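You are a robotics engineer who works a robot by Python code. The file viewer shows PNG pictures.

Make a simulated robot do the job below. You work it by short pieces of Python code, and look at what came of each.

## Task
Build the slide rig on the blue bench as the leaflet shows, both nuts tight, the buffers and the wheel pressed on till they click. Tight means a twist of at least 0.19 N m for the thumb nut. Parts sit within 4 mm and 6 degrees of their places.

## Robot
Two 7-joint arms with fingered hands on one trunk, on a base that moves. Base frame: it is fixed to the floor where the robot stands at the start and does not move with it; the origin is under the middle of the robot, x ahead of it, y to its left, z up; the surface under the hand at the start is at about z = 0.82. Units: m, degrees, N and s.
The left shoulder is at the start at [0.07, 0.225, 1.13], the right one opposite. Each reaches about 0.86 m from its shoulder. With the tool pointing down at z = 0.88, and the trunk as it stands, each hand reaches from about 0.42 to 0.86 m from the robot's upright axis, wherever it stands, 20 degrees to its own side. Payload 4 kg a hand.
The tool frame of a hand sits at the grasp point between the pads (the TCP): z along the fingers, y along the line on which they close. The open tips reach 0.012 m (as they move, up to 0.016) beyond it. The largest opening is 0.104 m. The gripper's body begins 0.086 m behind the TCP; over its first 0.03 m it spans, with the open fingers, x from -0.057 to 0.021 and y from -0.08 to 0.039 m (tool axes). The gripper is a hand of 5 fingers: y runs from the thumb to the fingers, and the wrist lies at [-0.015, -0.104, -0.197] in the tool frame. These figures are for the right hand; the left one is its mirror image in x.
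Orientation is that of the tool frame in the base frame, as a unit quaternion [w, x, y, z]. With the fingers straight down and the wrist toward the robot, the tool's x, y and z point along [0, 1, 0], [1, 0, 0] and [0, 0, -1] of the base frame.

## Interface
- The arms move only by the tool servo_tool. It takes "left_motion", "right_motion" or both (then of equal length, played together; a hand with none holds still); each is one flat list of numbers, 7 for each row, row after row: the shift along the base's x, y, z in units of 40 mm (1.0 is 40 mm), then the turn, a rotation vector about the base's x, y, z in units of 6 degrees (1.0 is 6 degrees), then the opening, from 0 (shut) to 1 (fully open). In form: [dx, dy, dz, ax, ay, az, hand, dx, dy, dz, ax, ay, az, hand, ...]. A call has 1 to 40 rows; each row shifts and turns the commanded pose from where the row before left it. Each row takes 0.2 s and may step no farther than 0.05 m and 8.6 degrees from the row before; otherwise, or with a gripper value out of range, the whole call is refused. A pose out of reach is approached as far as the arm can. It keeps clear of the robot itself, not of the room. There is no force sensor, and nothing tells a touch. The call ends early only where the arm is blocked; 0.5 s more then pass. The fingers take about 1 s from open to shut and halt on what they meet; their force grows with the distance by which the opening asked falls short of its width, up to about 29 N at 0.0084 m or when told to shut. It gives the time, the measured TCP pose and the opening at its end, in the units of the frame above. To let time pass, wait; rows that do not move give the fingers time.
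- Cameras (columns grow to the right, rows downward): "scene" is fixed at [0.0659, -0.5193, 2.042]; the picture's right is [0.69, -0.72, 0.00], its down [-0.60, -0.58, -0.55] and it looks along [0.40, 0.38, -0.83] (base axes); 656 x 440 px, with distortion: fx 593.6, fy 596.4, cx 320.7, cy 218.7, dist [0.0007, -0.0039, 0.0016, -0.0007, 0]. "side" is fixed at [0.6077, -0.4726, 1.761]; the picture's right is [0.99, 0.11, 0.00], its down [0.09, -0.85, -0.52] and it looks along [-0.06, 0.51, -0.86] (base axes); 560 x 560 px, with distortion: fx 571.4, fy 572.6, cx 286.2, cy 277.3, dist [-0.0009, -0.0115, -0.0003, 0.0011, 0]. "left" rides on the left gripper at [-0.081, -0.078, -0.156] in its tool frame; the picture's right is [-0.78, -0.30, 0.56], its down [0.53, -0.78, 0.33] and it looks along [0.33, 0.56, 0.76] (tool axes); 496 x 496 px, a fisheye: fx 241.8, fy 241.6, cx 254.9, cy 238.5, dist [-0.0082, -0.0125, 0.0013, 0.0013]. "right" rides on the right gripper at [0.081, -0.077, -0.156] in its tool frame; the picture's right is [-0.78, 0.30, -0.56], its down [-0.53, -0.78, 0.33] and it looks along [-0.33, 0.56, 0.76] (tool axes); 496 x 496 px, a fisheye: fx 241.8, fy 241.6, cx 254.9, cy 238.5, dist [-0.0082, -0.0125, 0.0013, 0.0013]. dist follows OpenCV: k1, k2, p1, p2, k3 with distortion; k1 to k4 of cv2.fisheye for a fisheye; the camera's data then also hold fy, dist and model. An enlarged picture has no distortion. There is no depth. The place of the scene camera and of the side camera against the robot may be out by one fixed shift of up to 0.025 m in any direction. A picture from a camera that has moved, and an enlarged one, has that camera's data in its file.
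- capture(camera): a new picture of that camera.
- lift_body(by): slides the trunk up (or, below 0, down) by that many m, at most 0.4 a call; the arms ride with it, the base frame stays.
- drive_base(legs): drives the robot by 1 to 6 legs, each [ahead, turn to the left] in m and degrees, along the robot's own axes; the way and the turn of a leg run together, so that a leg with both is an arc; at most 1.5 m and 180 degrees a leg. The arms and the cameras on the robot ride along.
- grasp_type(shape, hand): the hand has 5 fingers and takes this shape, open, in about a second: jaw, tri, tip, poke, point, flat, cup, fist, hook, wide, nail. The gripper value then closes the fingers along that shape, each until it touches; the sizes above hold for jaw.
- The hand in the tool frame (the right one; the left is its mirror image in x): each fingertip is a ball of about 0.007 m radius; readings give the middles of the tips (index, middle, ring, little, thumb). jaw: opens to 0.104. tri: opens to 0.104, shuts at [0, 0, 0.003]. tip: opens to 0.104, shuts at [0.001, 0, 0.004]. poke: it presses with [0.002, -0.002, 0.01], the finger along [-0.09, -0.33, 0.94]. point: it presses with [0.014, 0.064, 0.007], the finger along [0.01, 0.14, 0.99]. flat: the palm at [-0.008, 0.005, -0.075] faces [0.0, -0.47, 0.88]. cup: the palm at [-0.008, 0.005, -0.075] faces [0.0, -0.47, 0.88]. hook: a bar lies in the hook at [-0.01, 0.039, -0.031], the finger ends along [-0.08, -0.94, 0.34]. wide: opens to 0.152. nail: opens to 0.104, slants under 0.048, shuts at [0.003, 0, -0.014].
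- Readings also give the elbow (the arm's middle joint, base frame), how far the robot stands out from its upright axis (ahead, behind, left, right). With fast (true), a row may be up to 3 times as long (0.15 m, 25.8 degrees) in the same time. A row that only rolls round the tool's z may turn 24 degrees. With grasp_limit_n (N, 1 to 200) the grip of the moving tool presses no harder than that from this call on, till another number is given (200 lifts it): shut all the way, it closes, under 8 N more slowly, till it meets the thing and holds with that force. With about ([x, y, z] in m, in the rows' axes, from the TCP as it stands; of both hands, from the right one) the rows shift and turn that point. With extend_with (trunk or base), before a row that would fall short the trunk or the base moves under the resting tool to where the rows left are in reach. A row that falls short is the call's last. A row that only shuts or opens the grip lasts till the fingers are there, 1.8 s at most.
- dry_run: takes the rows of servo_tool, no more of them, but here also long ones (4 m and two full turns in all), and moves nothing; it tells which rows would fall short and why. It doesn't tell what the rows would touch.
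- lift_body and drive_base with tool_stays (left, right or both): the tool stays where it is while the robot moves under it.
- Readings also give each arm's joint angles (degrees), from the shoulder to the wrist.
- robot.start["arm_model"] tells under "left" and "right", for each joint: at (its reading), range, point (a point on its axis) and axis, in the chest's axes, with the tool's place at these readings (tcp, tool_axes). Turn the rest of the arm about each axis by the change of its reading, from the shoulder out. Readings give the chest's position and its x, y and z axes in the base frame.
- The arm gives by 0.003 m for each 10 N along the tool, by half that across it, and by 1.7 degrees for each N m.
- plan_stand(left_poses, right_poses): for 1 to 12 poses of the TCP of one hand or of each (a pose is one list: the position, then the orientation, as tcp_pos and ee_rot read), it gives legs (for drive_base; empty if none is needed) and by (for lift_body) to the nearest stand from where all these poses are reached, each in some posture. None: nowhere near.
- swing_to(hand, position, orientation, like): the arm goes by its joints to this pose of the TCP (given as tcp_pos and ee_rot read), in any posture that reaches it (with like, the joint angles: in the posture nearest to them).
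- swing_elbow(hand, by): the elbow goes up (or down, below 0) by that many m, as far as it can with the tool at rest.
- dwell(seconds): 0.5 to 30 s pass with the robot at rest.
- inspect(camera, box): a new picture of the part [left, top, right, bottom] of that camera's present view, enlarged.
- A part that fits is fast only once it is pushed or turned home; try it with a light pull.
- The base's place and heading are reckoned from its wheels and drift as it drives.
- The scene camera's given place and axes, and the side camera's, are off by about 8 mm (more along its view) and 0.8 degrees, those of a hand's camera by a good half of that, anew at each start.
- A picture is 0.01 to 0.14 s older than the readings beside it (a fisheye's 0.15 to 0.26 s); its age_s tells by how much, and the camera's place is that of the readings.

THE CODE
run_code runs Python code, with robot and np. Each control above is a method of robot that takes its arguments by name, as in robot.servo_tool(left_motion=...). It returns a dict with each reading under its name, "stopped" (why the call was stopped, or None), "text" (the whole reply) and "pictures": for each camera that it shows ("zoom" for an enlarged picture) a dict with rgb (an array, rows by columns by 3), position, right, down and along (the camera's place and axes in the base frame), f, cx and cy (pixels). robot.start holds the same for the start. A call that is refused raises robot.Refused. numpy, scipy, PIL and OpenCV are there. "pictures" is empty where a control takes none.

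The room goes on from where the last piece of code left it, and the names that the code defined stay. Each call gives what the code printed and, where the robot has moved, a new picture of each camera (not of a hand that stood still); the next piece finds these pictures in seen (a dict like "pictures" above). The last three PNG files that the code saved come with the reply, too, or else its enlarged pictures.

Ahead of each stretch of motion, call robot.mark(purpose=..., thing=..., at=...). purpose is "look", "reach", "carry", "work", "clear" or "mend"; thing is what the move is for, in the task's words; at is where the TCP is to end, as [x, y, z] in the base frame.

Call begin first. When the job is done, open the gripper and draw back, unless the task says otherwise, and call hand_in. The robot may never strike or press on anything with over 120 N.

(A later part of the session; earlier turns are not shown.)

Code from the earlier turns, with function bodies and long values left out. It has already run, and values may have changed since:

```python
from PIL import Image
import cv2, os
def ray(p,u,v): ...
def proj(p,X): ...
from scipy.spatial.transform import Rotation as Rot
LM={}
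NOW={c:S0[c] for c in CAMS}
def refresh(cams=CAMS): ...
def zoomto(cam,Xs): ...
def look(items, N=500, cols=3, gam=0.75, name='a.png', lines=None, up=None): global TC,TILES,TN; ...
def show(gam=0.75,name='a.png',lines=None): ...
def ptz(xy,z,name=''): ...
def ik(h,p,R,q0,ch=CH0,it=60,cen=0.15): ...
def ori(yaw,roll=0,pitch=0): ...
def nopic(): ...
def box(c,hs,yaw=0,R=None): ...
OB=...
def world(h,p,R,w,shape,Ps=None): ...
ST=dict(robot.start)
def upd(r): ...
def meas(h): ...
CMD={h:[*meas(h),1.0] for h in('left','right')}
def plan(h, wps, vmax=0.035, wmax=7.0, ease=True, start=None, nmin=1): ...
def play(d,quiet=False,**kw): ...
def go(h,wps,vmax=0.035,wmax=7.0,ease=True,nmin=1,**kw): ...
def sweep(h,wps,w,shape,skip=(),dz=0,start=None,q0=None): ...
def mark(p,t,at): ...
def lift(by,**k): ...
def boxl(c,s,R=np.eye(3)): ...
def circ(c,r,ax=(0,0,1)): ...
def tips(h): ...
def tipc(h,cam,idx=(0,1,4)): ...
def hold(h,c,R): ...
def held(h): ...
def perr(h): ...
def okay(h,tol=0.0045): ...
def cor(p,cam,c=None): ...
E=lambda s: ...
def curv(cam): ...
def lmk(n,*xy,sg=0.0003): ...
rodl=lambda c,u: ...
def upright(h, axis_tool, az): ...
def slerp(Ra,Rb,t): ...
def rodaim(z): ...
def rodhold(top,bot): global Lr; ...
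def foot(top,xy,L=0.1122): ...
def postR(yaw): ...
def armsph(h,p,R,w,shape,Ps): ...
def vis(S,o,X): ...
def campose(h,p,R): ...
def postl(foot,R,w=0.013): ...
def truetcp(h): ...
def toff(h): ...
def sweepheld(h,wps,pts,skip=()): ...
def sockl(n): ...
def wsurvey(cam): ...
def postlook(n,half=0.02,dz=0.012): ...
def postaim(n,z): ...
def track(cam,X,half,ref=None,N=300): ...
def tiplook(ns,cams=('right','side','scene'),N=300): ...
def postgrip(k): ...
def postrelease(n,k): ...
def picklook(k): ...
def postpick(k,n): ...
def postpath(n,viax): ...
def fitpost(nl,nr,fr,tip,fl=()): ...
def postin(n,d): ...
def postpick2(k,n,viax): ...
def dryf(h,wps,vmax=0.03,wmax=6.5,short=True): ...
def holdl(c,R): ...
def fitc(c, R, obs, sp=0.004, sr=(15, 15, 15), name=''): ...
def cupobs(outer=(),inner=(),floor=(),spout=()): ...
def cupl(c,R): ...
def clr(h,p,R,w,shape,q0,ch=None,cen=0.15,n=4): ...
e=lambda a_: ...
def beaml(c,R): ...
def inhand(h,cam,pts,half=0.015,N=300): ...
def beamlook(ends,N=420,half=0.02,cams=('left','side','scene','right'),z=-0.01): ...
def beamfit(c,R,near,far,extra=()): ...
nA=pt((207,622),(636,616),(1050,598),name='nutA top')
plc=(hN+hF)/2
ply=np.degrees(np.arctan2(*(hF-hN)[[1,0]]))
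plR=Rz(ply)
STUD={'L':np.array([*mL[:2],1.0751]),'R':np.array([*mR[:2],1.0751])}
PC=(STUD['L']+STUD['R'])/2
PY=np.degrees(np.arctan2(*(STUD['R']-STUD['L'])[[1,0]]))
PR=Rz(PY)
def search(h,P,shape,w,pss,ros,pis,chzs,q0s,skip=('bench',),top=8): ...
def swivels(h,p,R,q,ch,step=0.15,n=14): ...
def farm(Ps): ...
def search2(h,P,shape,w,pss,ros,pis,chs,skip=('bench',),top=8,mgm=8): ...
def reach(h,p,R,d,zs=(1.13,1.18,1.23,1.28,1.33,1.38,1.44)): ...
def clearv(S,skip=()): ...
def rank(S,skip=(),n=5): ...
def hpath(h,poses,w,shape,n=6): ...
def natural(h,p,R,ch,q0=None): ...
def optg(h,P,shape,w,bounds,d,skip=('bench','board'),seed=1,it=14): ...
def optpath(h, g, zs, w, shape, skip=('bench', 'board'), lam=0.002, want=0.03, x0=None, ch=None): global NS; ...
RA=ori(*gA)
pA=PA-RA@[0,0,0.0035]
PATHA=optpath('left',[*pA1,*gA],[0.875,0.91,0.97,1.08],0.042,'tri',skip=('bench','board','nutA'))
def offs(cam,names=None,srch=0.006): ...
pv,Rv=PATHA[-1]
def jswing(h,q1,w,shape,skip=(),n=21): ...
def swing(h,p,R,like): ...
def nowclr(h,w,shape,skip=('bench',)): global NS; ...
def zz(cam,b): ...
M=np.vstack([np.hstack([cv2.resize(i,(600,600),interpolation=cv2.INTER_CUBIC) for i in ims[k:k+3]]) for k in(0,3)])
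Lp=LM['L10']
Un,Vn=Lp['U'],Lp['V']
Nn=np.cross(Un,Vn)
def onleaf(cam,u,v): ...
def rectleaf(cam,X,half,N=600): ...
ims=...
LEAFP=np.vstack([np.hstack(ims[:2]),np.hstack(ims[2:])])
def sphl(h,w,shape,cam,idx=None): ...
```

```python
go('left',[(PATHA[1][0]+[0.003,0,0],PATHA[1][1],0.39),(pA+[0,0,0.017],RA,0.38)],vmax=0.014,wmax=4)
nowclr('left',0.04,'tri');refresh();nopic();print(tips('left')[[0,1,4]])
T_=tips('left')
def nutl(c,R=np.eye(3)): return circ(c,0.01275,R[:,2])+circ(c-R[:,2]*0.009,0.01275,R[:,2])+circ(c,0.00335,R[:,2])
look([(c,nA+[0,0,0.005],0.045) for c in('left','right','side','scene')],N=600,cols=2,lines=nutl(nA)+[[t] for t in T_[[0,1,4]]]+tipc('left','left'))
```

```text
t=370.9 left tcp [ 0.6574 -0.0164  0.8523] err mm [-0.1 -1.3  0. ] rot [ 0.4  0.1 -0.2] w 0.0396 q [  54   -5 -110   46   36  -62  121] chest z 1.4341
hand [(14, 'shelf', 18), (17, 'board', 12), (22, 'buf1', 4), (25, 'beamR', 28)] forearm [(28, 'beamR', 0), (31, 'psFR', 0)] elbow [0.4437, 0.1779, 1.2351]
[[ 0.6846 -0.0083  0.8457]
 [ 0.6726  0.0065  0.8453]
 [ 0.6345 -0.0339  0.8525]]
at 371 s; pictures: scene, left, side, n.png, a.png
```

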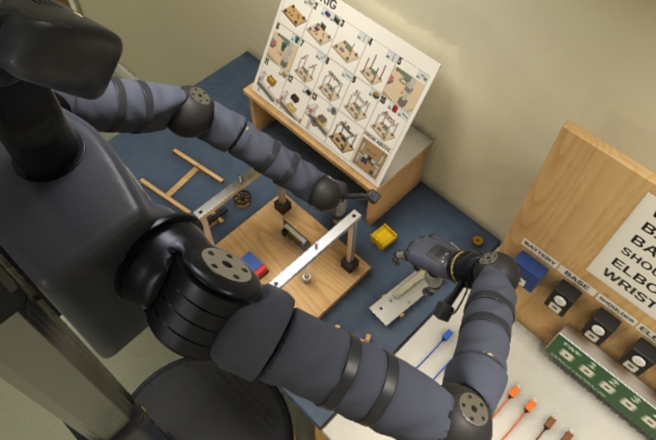

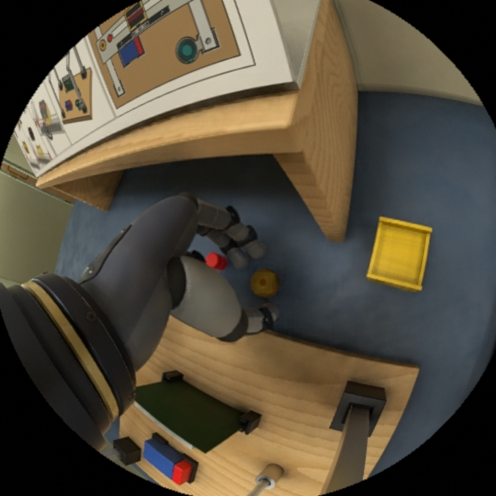

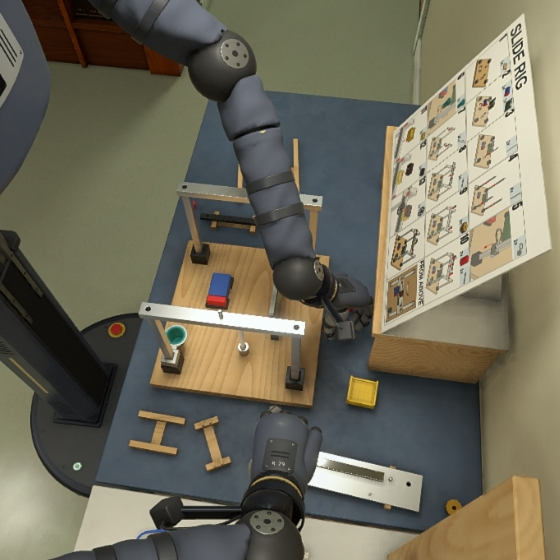

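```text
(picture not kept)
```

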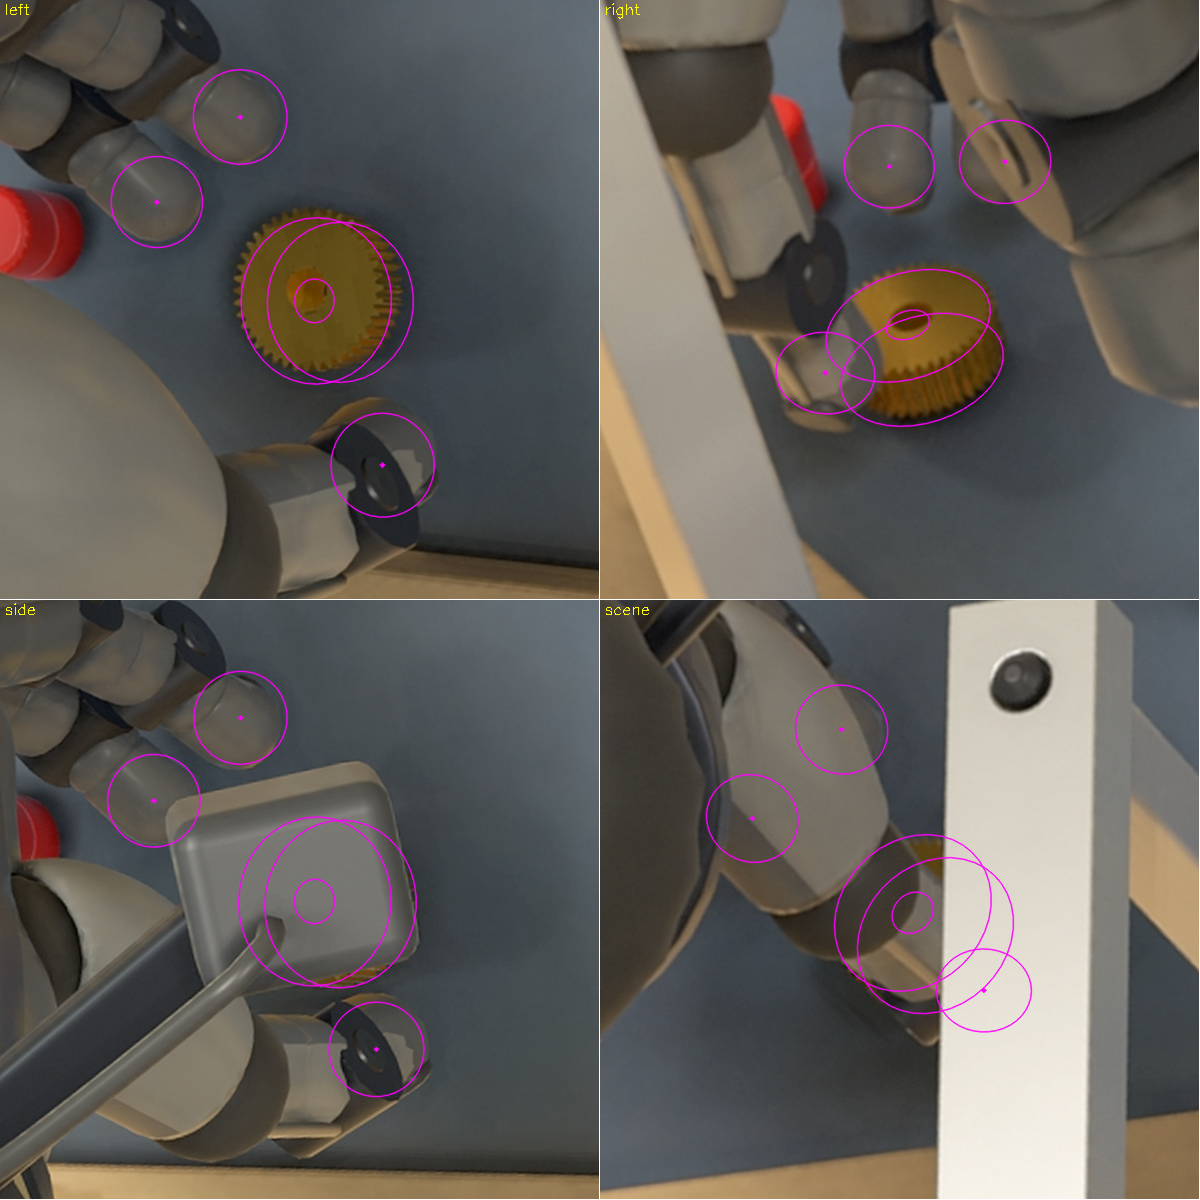

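```python
nA2=ptz((307,292),nA[2])
RA2=ori(38,-5,5.5);pg=np.array([nA2[0],nA2[1],0.8318])-RA2@[0,0.001,0.0035]
print(pg,rank(world('left',pg,RA2,0.034,'tri'),('bench',),4))
go('left',[(pg-perr('left')*[0.5,0.5,0],RA2,0.34)],vmax=0.007,wmax=2);okay('left');print(tips('left')[[0,1,4]])
go('left',[(None,None,0.0)],grasp_limit_n=7)
refresh();nopic();print(ST['left_fingertips'],tips('left')[[0,1,4]])
look([(c,nA+[0,0,0.0],0.035) for c in('left','right')],N=600,cols=2,lines=nutl(nA2)+tipc('left','left'))
```

```text
[ 0.6587 -0.0144  0.8353]
[ 0.658  -0.0146  0.8354] [(15, 'buf1', 5), (15, 'board', 12), (25, 'beamR', 28), (26, 'shelf', 18)]
t=371.9 left tcp [ 0.6586 -0.0133  0.8349] err mm [ 0.6  0.6 -0.5] rot [ 0.1  0.2 -0.1] w 0.0368 q [  49   -7 -102   40   28  -61  118] chest z 1.4341
[[ 0.6838 -0.006   0.8288]
 [ 0.6726  0.0079  0.8274]
 [ 0.6381 -0.0287  0.8343]]
t=373.2 left tcp [ 0.6585 -0.0133  0.8349] err mm [ 0.5  0.6 -0.5] rot [ 0.   0.2 -0.2] w 0.019 q [  49   -7 -102   40   28  -61  118] chest z 1.4341
[[-0.0091, 0.014, 0.004], [0.009, 0.0144, 0.0036], [0.0245, -0.0064, -0.0565], [0.0361, -0.0081, -0.0613], [0.0004, -0.019, 0.003]] [[ 0.675  -0.0125  0.8303]
 [ 0.6643  0.002   0.8292]
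 [ 0.6431 -0.0248  0.8338]]
at 373 s; pictures: scene, left, side, n.png, a.png
```

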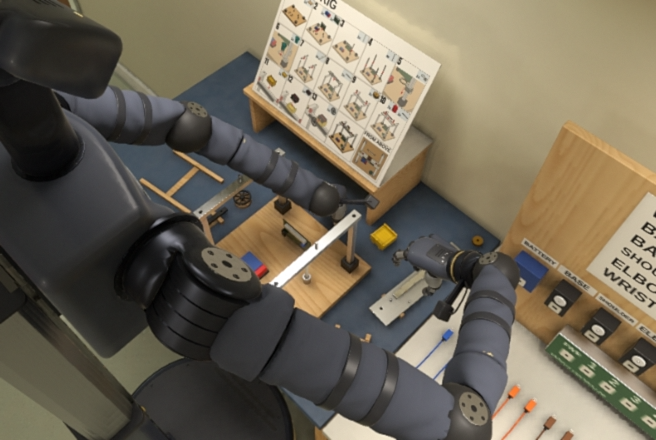

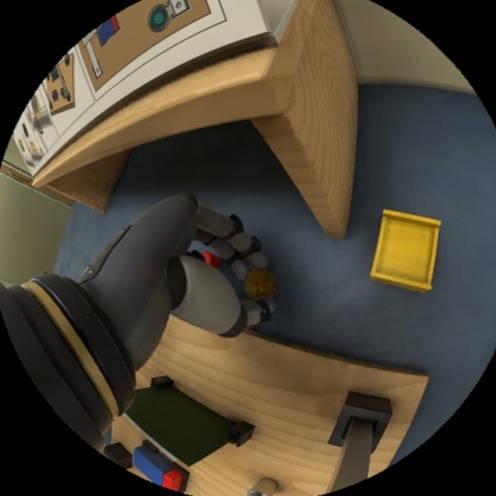

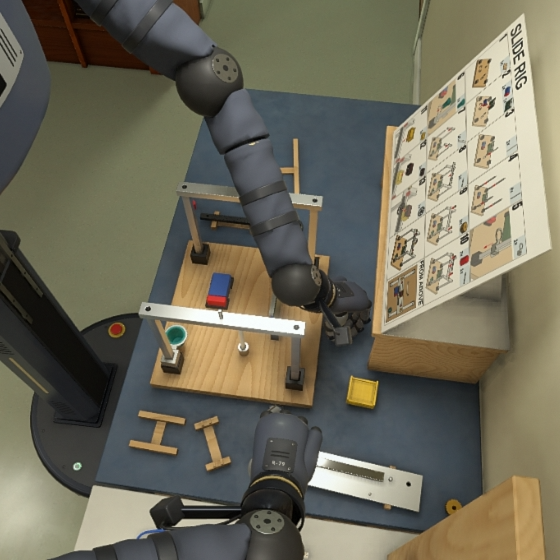

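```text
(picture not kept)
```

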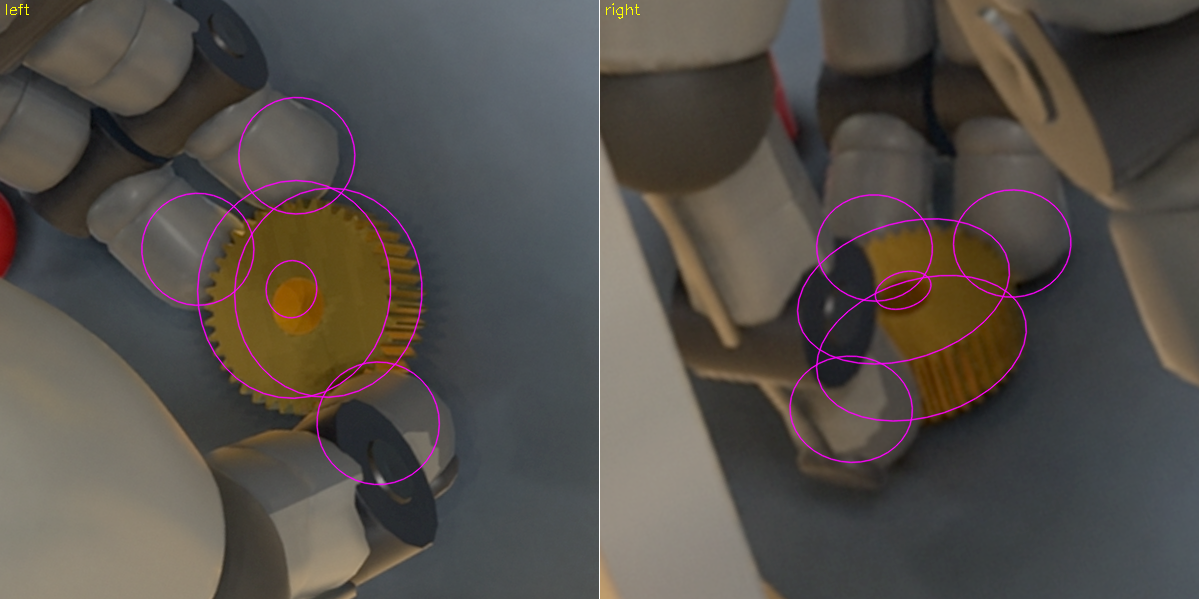

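```python
mark('carry','thumb nut',STUD['L']+[0,0,0.005])
del OB['buf1']
go('left',[(pA+[0,0,0.017],RA,None),(PATHA[1][0]+[0.003,0,0],PATHA[1][1],None),(PATHA[2][0],PATHA[2][1],None),(PATHA[3][0],PATHA[3][1],None),(np.array([0.618,-0.012,1.11]),Rv,None)],vmax=0.018,wmax=4)
OB['buf1']=box([0.6678,0.0432,0.8295],[0.008,0.008,0.0085])
refresh();nopic();p,R=meas('left');c=p+R@[0,0.0015,0.0]
look([(k,c,0.03) for k in('left','right','side','scene')],N=600,cols=2)
```

```text
t=377.4 left tcp [ 0.6174 -0.0122  1.1111] err mm [-0.6 -0.2  1.1] rot [0.1 0.2 0.1] w 0.0162 q [  65   15  -84  102   38 -100  132] chest z 1.4362
at 377 s; pictures: scene, left, side, n.png, a.png
```

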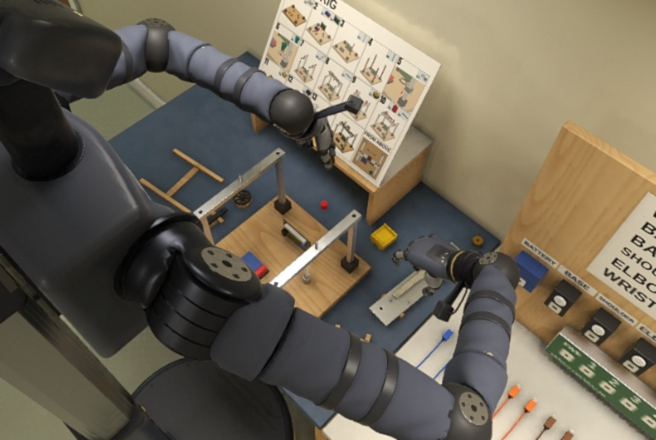

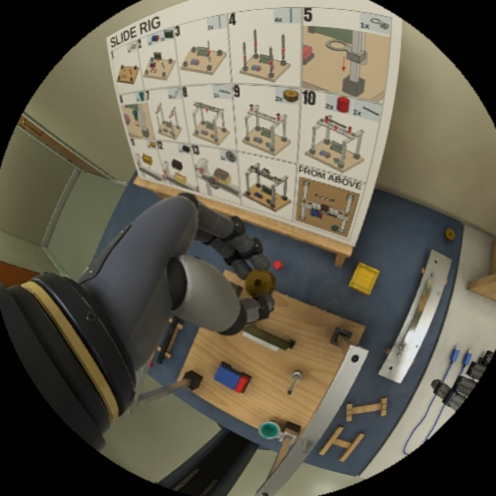

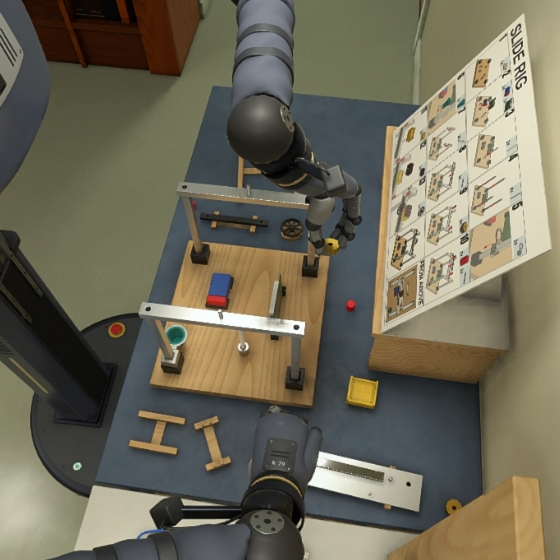

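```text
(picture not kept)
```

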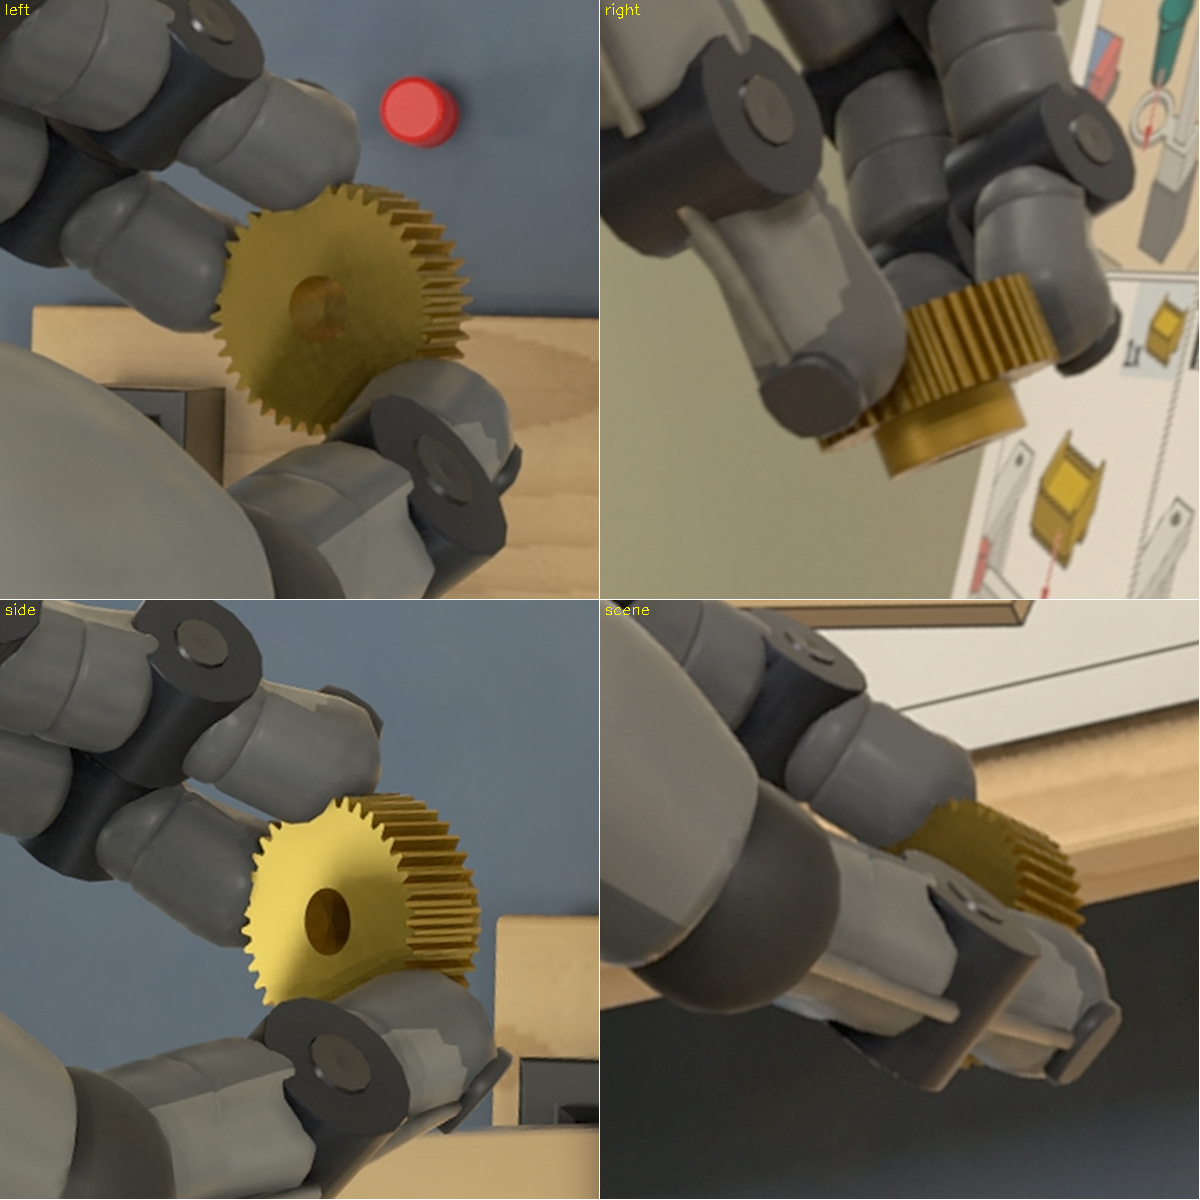

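```python
R0n=Rv@RA2.T
cN,RN=fitc(c,R0n,[((318,309),(0,0,0)),((327,921),(0,0,0)),((216,310),'c',(0,0,0),0.01275),((260,412),'c',(0,0,0),0.01275),((422,280),'c',(0,0,0),0.01275),((385,210),'c',(0,0,0),0.01275),
 ((243,930),'c',(0,0,0),0.01275),((410,920),'c',(0,0,0),0.01275),((385,830),'c',(0,0,0),0.01275),((480,920),'c',(0,0,-0.009),0.01275),((455,830),'c',(0,0,-0.009),0.01275),((470,300),'c',(0,0,-0.009),0.01275),((445,222),'c',(0,0,-0.009),0.01275),
 ((958,453),(0,0,-0.0143)),((952,412),(0,0,-0.009),(0,0,0))],sp=0.005)
def nutl(c,R=np.eye(3)): return circ(c,0.01275,R[:,2])+circ(c-R[:,2]*0.009,0.01275,R[:,2])+circ(c,0.00335,R[:,2])+circ(c-R[:,2]*0.0143,0.0075,R[:,2])
show(lines=nutl(cN,RN));p,R=meas('left');print('in tool',R.T@(cN-p),R.T@RN[:,2],ST['left_fingertips'])
NUTH=(R.T@(cN-p),R.T@RN[:,2])
```

```text
fit [ 0.6171 -0.0127  1.1086] shift [-1.3 -1.5 -2.2] rot [-3.3 -4.1  0.6] sd [0.2 0.2 0.3] [ 1.5  3.5 14.6] res [-0.4 -0.2 -0.1  0.8  0.2  0.2 -0.1  0.2 -0.5  0.2  0.   0.   0.2  0.3  0.  -0.3  0.2  0.5 -0.2 -0.1  0.8]
in tool [ 0.0005 -0.      0.0025] [ 0.0084 -0.1045 -0.9945] [[-0.0097, 0.0131, 0.0035], [0.01, 0.0139, 0.0042], [0.0249, -0.0058, -0.065], [0.0368, -0.0065, -0.071], [0.0004, -0.019, 0.003]]
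at 377 s; pictures: a.png
```

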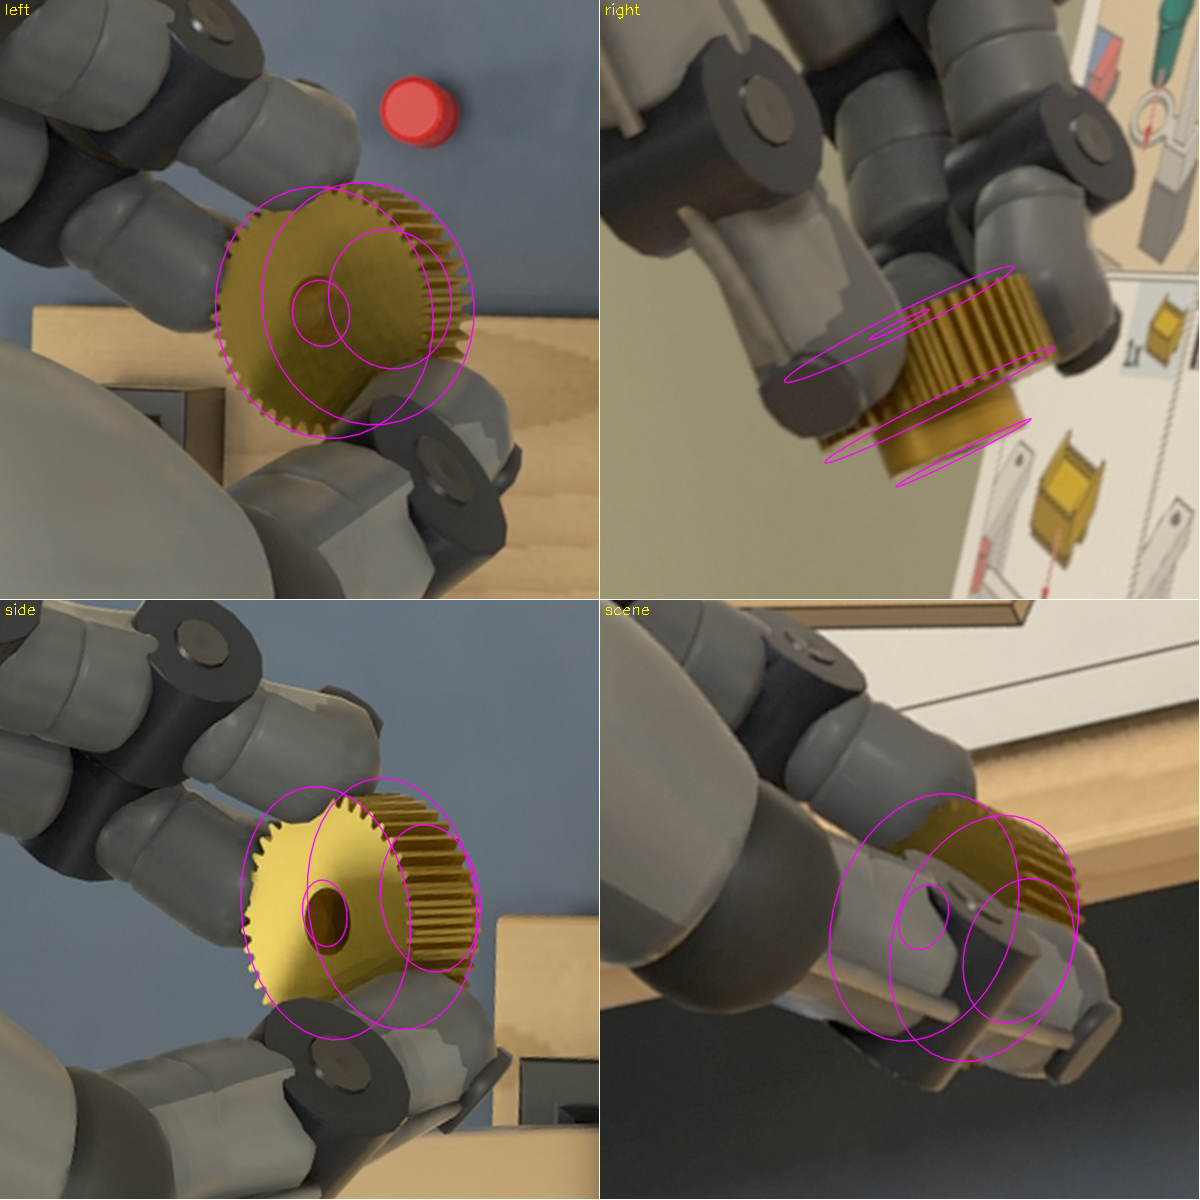

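```python
rN=0.0124
ob=[((318,309),(0,0,0)),((327,921),(0,0,0)),((216,310),'c',(0,0,0),rN),((260,412),'c',(0,0,0),rN),((422,280),'c',(0,0,0),rN),((385,210),'c',(0,0,0),rN),((320,436),'c',(0,0,0),rN),((335,186),'c',(0,0,0),rN),
 ((243,930),'c',(0,0,0),rN),((410,920),'c',(0,0,0),rN),((385,830),'c',(0,0,0),rN),((340,797),'c',(0,0,0),rN),((480,920),'c',(0,0,-0.009),rN),((455,830),'c',(0,0,-0.009),rN),((470,300),'c',(0,0,-0.009),rN),((445,222),'c',(0,0,-0.009),rN),((402,793),'c',(0,0,-0.009),rN),
 ((958,451),(0,0,-0.0143)),((940,404),(0,0,-0.009)),((1025,276),(0,0,0),(0,0,-1),rN),((1058,358),(0,0,0),(0,0,-1),rN),((820,448),(0,0,0),(0,0,-1),rN),((875,432),(0,0,0),(0,0,-1),0.0073),((893,477),(0,0,0),(0,0,-1),0.0073),((1026,424),(0,0,0),(0,0,-1),0.0073),((1010,382),(0,0,0),(0,0,-1),0.0073)]
cN,RN=fitc(c,R0n,ob,sp=0.005)
def nutl(c,R=np.eye(3)): return circ(c,rN,R[:,2])+circ(c-R[:,2]*0.009,rN,R[:,2])+circ(c,0.00335,R[:,2])+circ(c-R[:,2]*0.0143,0.0073,R[:,2])
show(lines=nutl(cN,RN)+[[t] for t in tips('left')[[0,1,4]]]+tipc('left','right'));p,R=meas('left');print('in tool',R.T@(cN-p),R.T@RN[:,2]);print((tips('left')[[0,1,4]]-cN)@RN[:,2])
NUTH=(R.T@(cN-p),R.T@RN[:,2])
```

```text
fit [ 0.6172 -0.013   1.109 ] shift [-1.3 -1.8 -1.8] rot [-1.7 -3.1  0.5] sd [0.1 0.1 0.2] [ 1.5  3.2 14.6] res [-0.3 -0.4 -0.1  0.9  0.2  0.2  0.1  0.5 -0.6  0.2  0.2  0.4 -0.  -0.   0.1 -0.4  0.5  0.2 -0.2  0.5 -0.8  0.2 -0.1  0.  -0.2  0.1  0.3  0.8  0.3  0.1 -0.4
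 -0.2 -0.3  0.1]
in tool [ 0.0002 -0.0003  0.0022] [-0.0241 -0.1133 -0.9933]
[-0.0026 -0.0038  0.0013]
at 377 s; pictures: a.png
```

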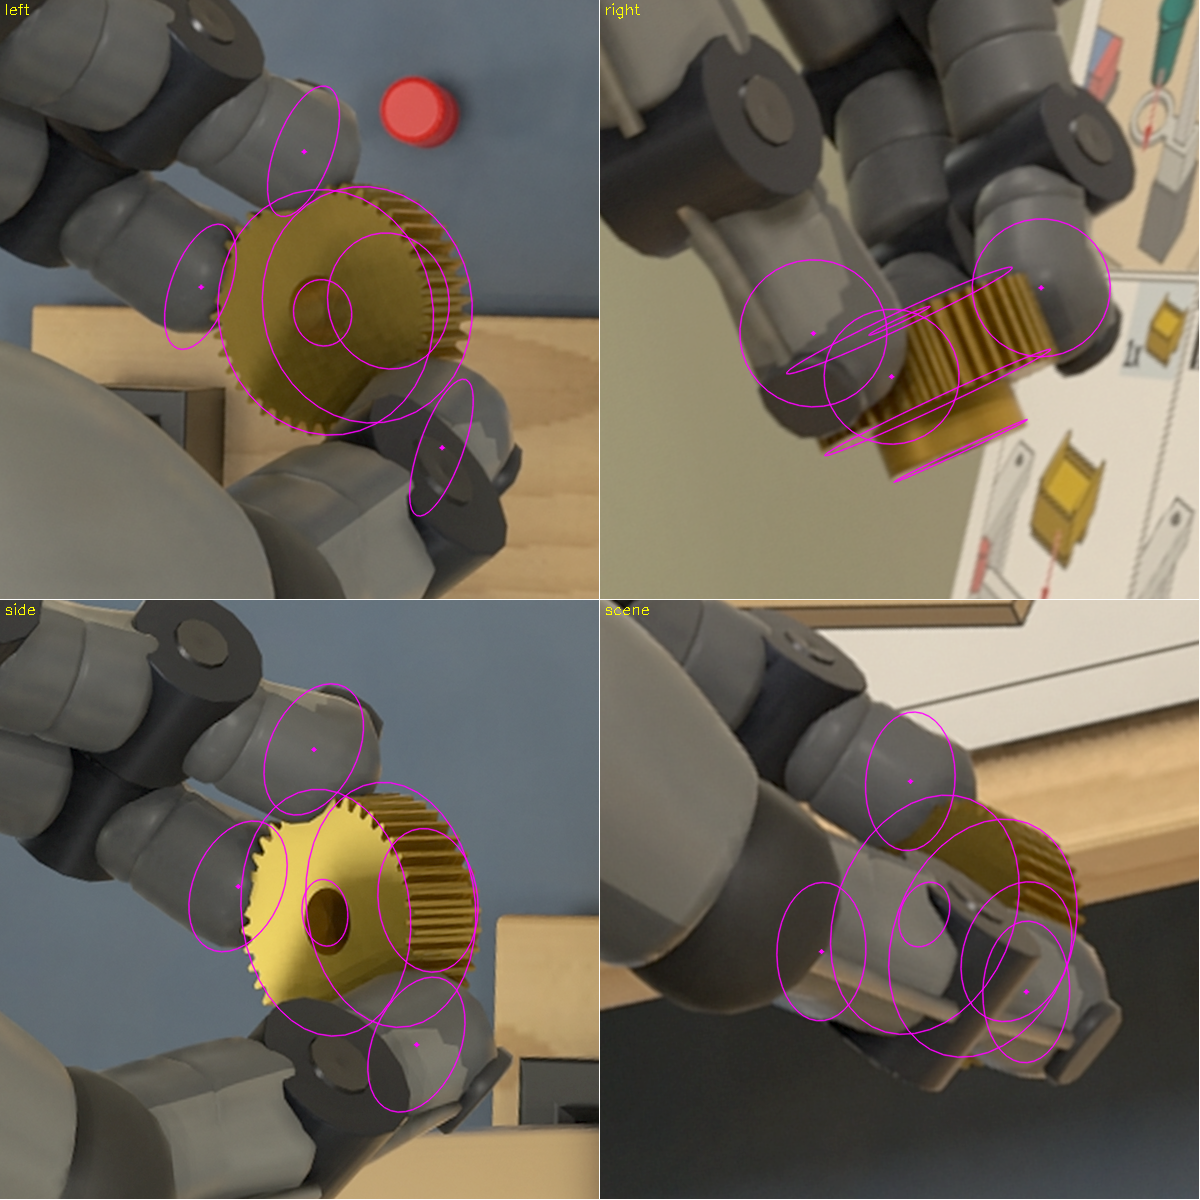

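```python
REFN=zz('left',[235,258,287,310])
def upaxis(psi,ax,tgt=(0,0,1)):
    R=ori(psi);a=R@ax;v=np.cross(a,tgt);s=np.linalg.norm(v);return Rot.from_rotvec(v/s*np.arctan2(s,a@tgt)).as_matrix()@R
RW=upaxis(40,NUTH[1]);pW=np.array([0.545,0.205,1.125]);CH2=np.array([0.1107,0,1.36])
qL,err,mg,PsL=ik('left',pW,RW,ST['left_joint angles'],CH2);print(qL.round(0),mg,PsL[3].round(2));SL_=world('left',pW,RW,0.02,'tri',PsL)
Rs_=ori(ply+90);ps_=plc+plR@[0,-0.0096,0];ps_[2]=0.8367
Rf_=ori(PY+90);pf_=PC+PR@[0,-0.0096,-0.0008];print(ps_,pf_)
def armdist(A,B): return (np.linalg.norm(A[:,None,:3]-B[None,:,:3],axis=2)-A[:,None,3]-B[None,:,3]).min()
q=np.array(ST['right_joint angles'])
for p,R in[(ps_,Rs_),(ps_+[0,0,0.1],Rs_),(np.array([0.63,-0.25,1.10]),ori(70)),(np.array([0.53,-0.1,1.11]),ori(25)),(pf_+[0,0,0.04],Rf_),(pf_,Rf_)]:
    q,err,mg,Ps=ik('right',p,R,q,CH2);S=world('right',p,R,0.054,'tri',Ps);print(q.round(0),round(mg),round(err,4),rank(S,('bench','plate'),2),'other arm',round(armdist(S,SL_)*1000))
```

```text
[ 100.   50. -107.  132.   62.  -94.  124.] 11.746665860940482 [0.4  0.47 1.39]
[ 0.6625 -0.2625  0.8367] [ 0.4671 -0.0044  1.0568]
[ 42.  33. -53.  48.  96. -65. -92.] 46 0.0 [(42, 'stand', 28), (61, 'carr', 6)] other arm 450
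[ 44.  42. -50.  68.  94. -71. -76.] 44 0.0 [(42, 'stand', 28), (105, 'psFR', 2)] other arm 417
[ 51.  58. -49.  98.  95. -71. -41.] 44 0.0 [(97, 'beamR', 0), (100, 'stand', 28)] other arm 319
[ 62.  49. -72. 137.  43. -81.  58.] 7 0.0 [(32, 'studR', 12), (47, 'beamR', 12)] other arm 159
[  98.   11. -111.  135.   52.  -93.  129.] 9 0.0 [(80, 'studR', 11), (92, 'beamR', 10)] other arm 72
[  89.   12. -113.  132.   43.  -96.  128.] 12 0.0 [(58, 'studR', 11), (62, 'beamR', 10)] other arm 95
at 377 s; pictures: 2527_zoom.png
```

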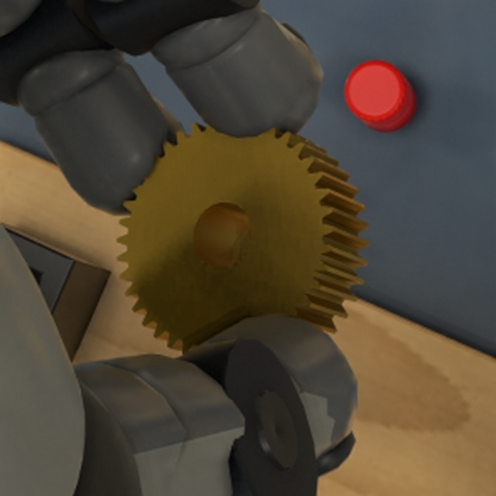

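```python
mark('reach','plate',ps_)
lift(-0.05,tool_stays='left')
upd(robot.grasp_type(shape='tri',hand='right'));CMD['right'][2]=1.0
pW=np.array([0.56,0.19,1.125])
wl=[(pW,RW,None)];wr=[(ps_+[-0.01,0,0.075],Rs_,0.72),(ps_+[0,0,0.024],Rs_,0.68)]
sweep('left',wl,0.02,'tri');sweep('right',wr,0.075,'tri',skip=('plate','bench'))
if dryf('left',wl) and dryf('right',wr):
    play({'left':plan('left',wl,0.028),'right':plan('right',wr,0.024)})
refresh();nopic()
def platel(c,R):
    L=boxl(c+R@[0,-0.0096,-0.00225],[0.264,0.0542,0.0045],R)+boxl(c+R@[0,0,0.004],[0.144,0.0135,0.008],R)
    for x in(-0.1123,0.1123): L+=circ(c+R@[x,0,0],0.004,R[:,2])
    for x in(-0.0833,0.0833): L+=circ(c+R@[x,0,0.0085],0.0029,R[:,2])
    for x in(-0.0557,0.0557): L+=circ(c+R@[x,-0.0293,0.006],0.002,R[:,2])
    return L
look([('right',ps_,0.06),('right',plc+plR@[-0.105,-0.01,0],0.04),('right',plc+plR@[0.105,-0.01,0],0.04),('side',ps_,0.15),('left',ps_,0.06),('scene',ps_,0.15)],N=600,lines=platel(plc,plR)+tipc('right','right'))
```

```text
chest 1.4362 -> 1.3858
sweep left clear (0.0473, 'psFL', 4, 3) margin 16 err 0.0 q [  95.   46. -106.  128.   58.  -94.  125.]
sweep right clear (0.0422, 'stand', 28, 5) margin 45 err 0.0 q [ 41.  33. -51.  47.  95. -65. -92.]
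9 every row is in reach
7 every row is in reach
t=382.2 left tcp [0.5604 0.1916 1.1261] err mm [0.4 1.6 1.1] rot [ 0.1 -0.   0. ] w 0.0165 q [  80   48  -89  128   53 -103  118] chest z 1.3831
t=382.2 right tcp [ 0.6619 -0.2629  0.8627] err mm [-0.6 -0.4  2. ] rot [-0.2  0.1  0.1] w 0.0717 q [ 48  36 -70  49 110 -58 -92] chest z 1.3831
at 382 s; pictures: scene, right, left, side, n.png, a.png
```

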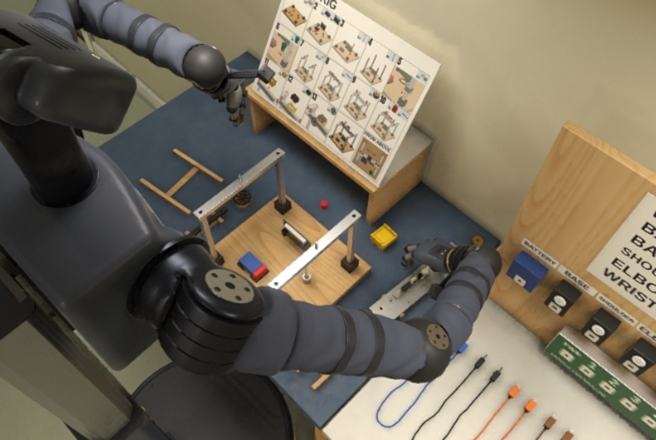

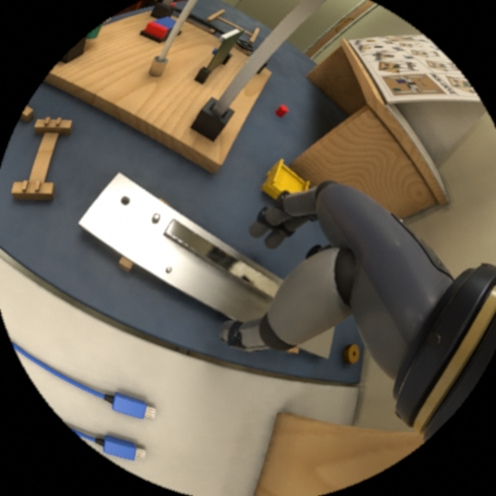

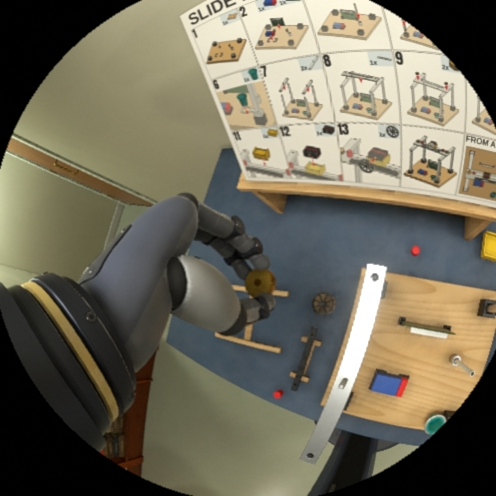

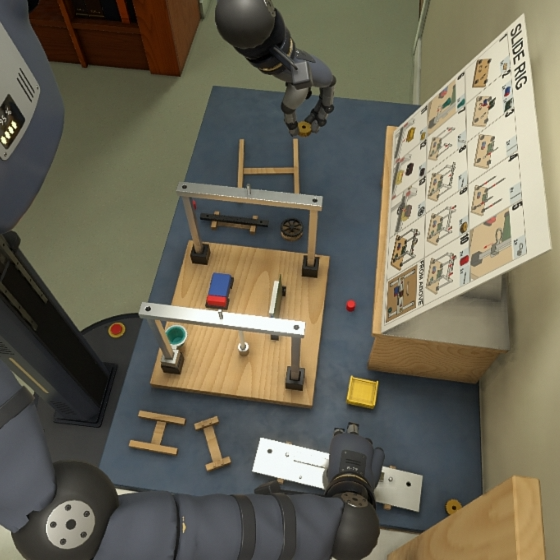

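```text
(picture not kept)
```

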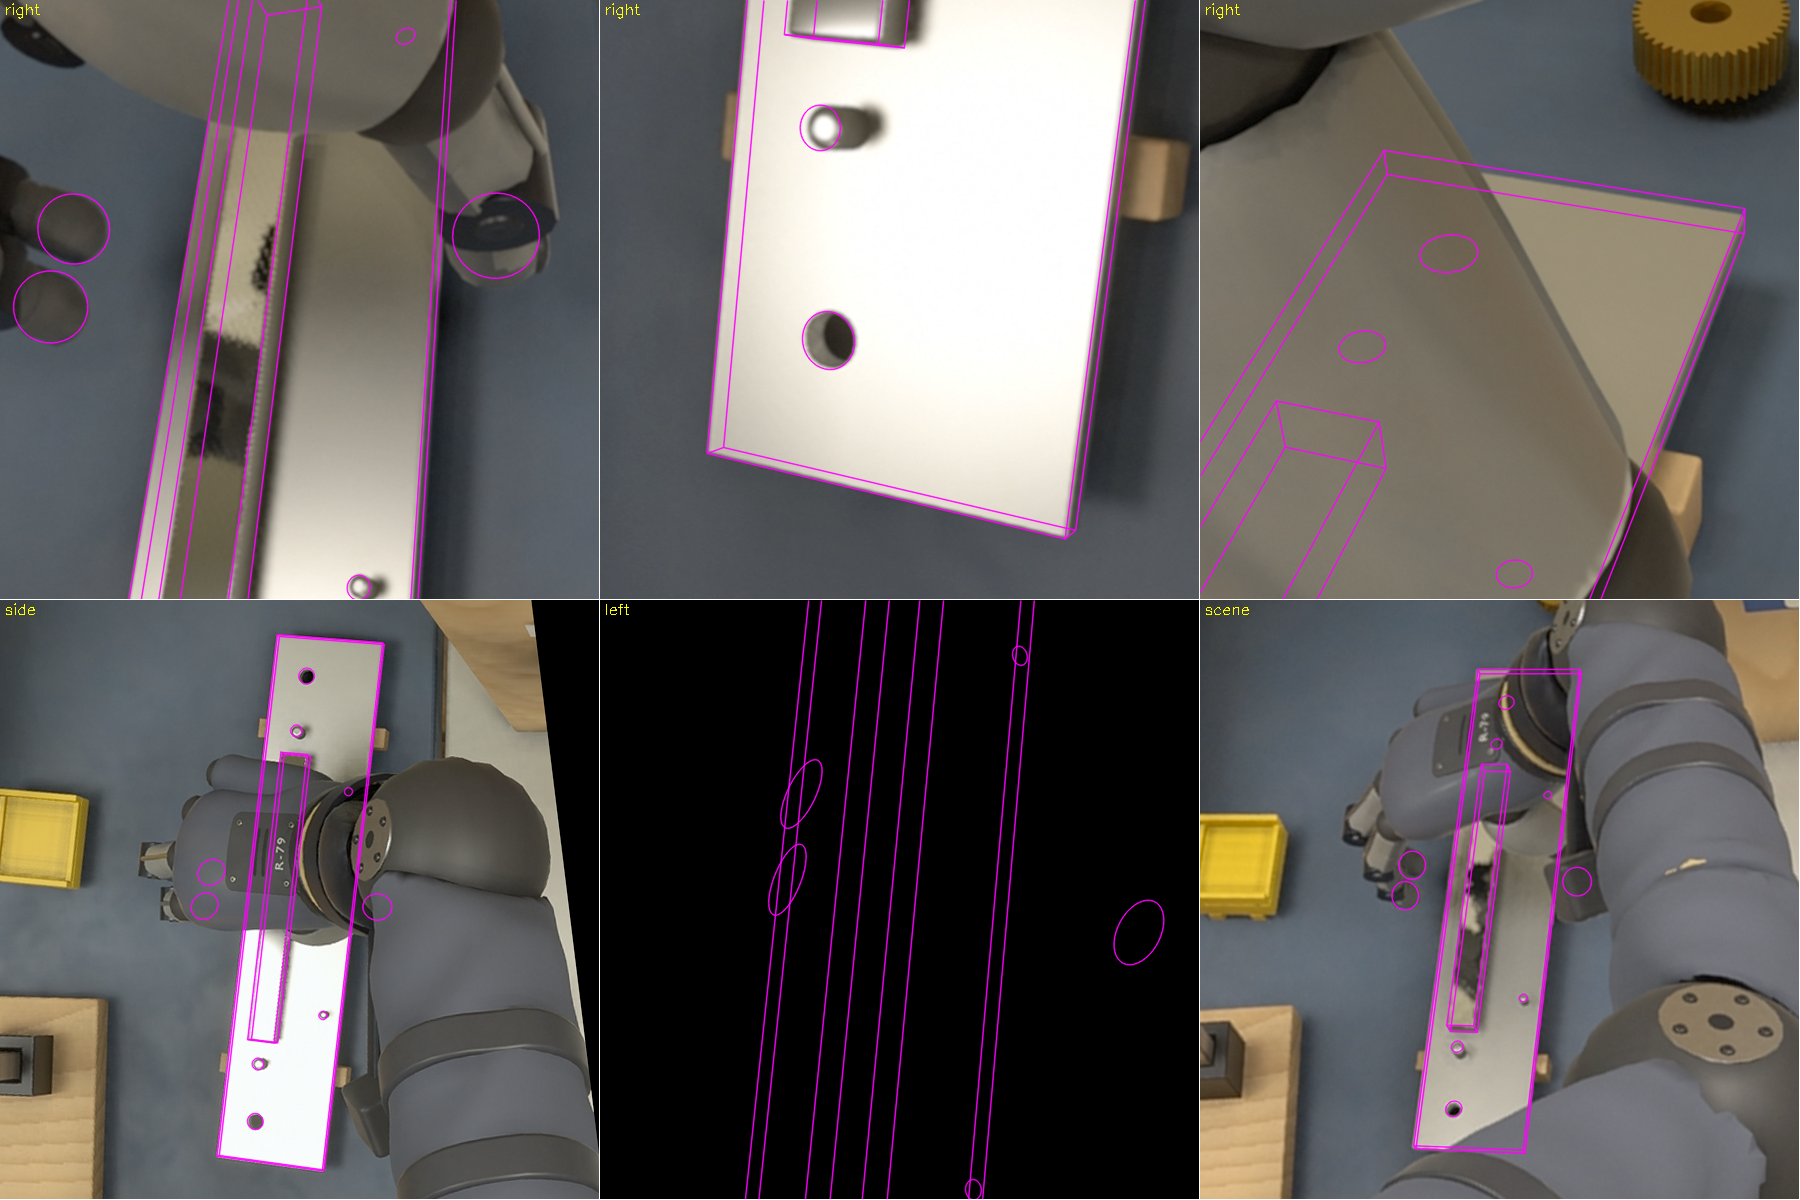

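```python
pg=ps_.copy();pg[2]=0.8352
go('right',[(pg,Rs_,0.64)],vmax=0.01);okay('right');print(tips('right')[[0,1,4]])
go('right',[(None,None,0.0)],grasp_limit_n=15);print(ST['right_fingertips'])
hold('right',plc,plR)
mark('carry','plate',pf_)
go('right',[(pg+[0,0,0.03],None,None)],vmax=0.01)
refresh();nopic();c,R=held('right')
look([('right',c,0.06),('right',c+R@[-0.105,-0.01,0],0.04),('right',c+R@[0.105,-0.01,0],0.04),('side',c+R@[-0.105,-0.01,0],0.04),('side',c+R@[0.105,-0.01,0],0.04),('scene',c+R@[-0.105,-0.01,0],0.04)],N=600,lines=platel(c,R)+tipc('right','right'))
```

```text
t=383.4 right tcp [ 0.6621 -0.2619  0.8365] err mm [-0.4  0.6  1.3] rot [-0.2  0.1  0.1] w 0.0679 q [ 47  32 -68  41 111 -59 -98] chest z 1.3831
[[ 0.6579 -0.2202  0.8327]
 [ 0.6765 -0.2218  0.8314]
 [ 0.6578 -0.3024  0.8339]]
t=384.9 right tcp [ 0.6623 -0.2618  0.836 ] err mm [-0.2  0.7  0.8] rot [-0.2  0.1  0.1] w 0.0491 q [ 47  32 -69  41 111 -59 -98] chest z 1.3831
[[0.0077, 0.031, 0.0038], [-0.0085, 0.0309, 0.004], [-0.0246, -0.007, -0.06], [-0.0353, -0.0073, -0.0676], [0.0001, -0.0329, 0.0033]]
t=386.4 right tcp [ 0.6625 -0.2618  0.8647] err mm [ 0.   0.7 -0.5] rot [-0.2  0.1  0.1] w 0.0488 q [ 48  37 -71  50 111 -58 -92] chest z 1.3862
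at 386 s; pictures: scene, right, side, n.png, a.png
```

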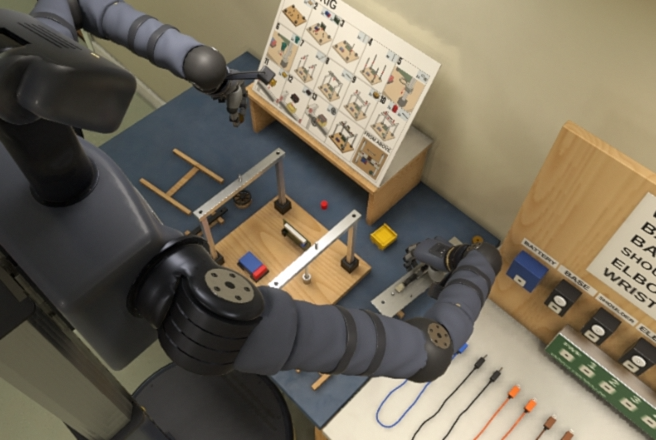

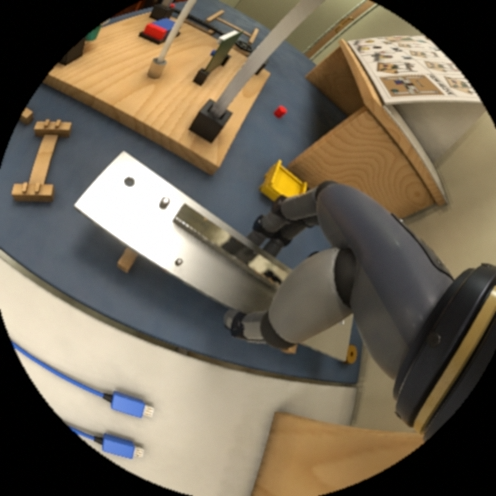

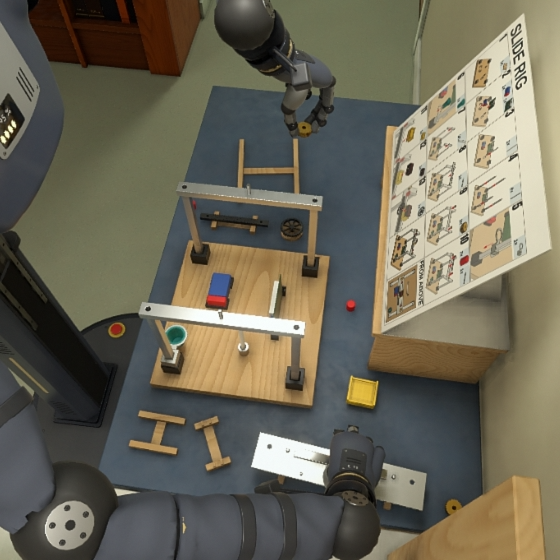

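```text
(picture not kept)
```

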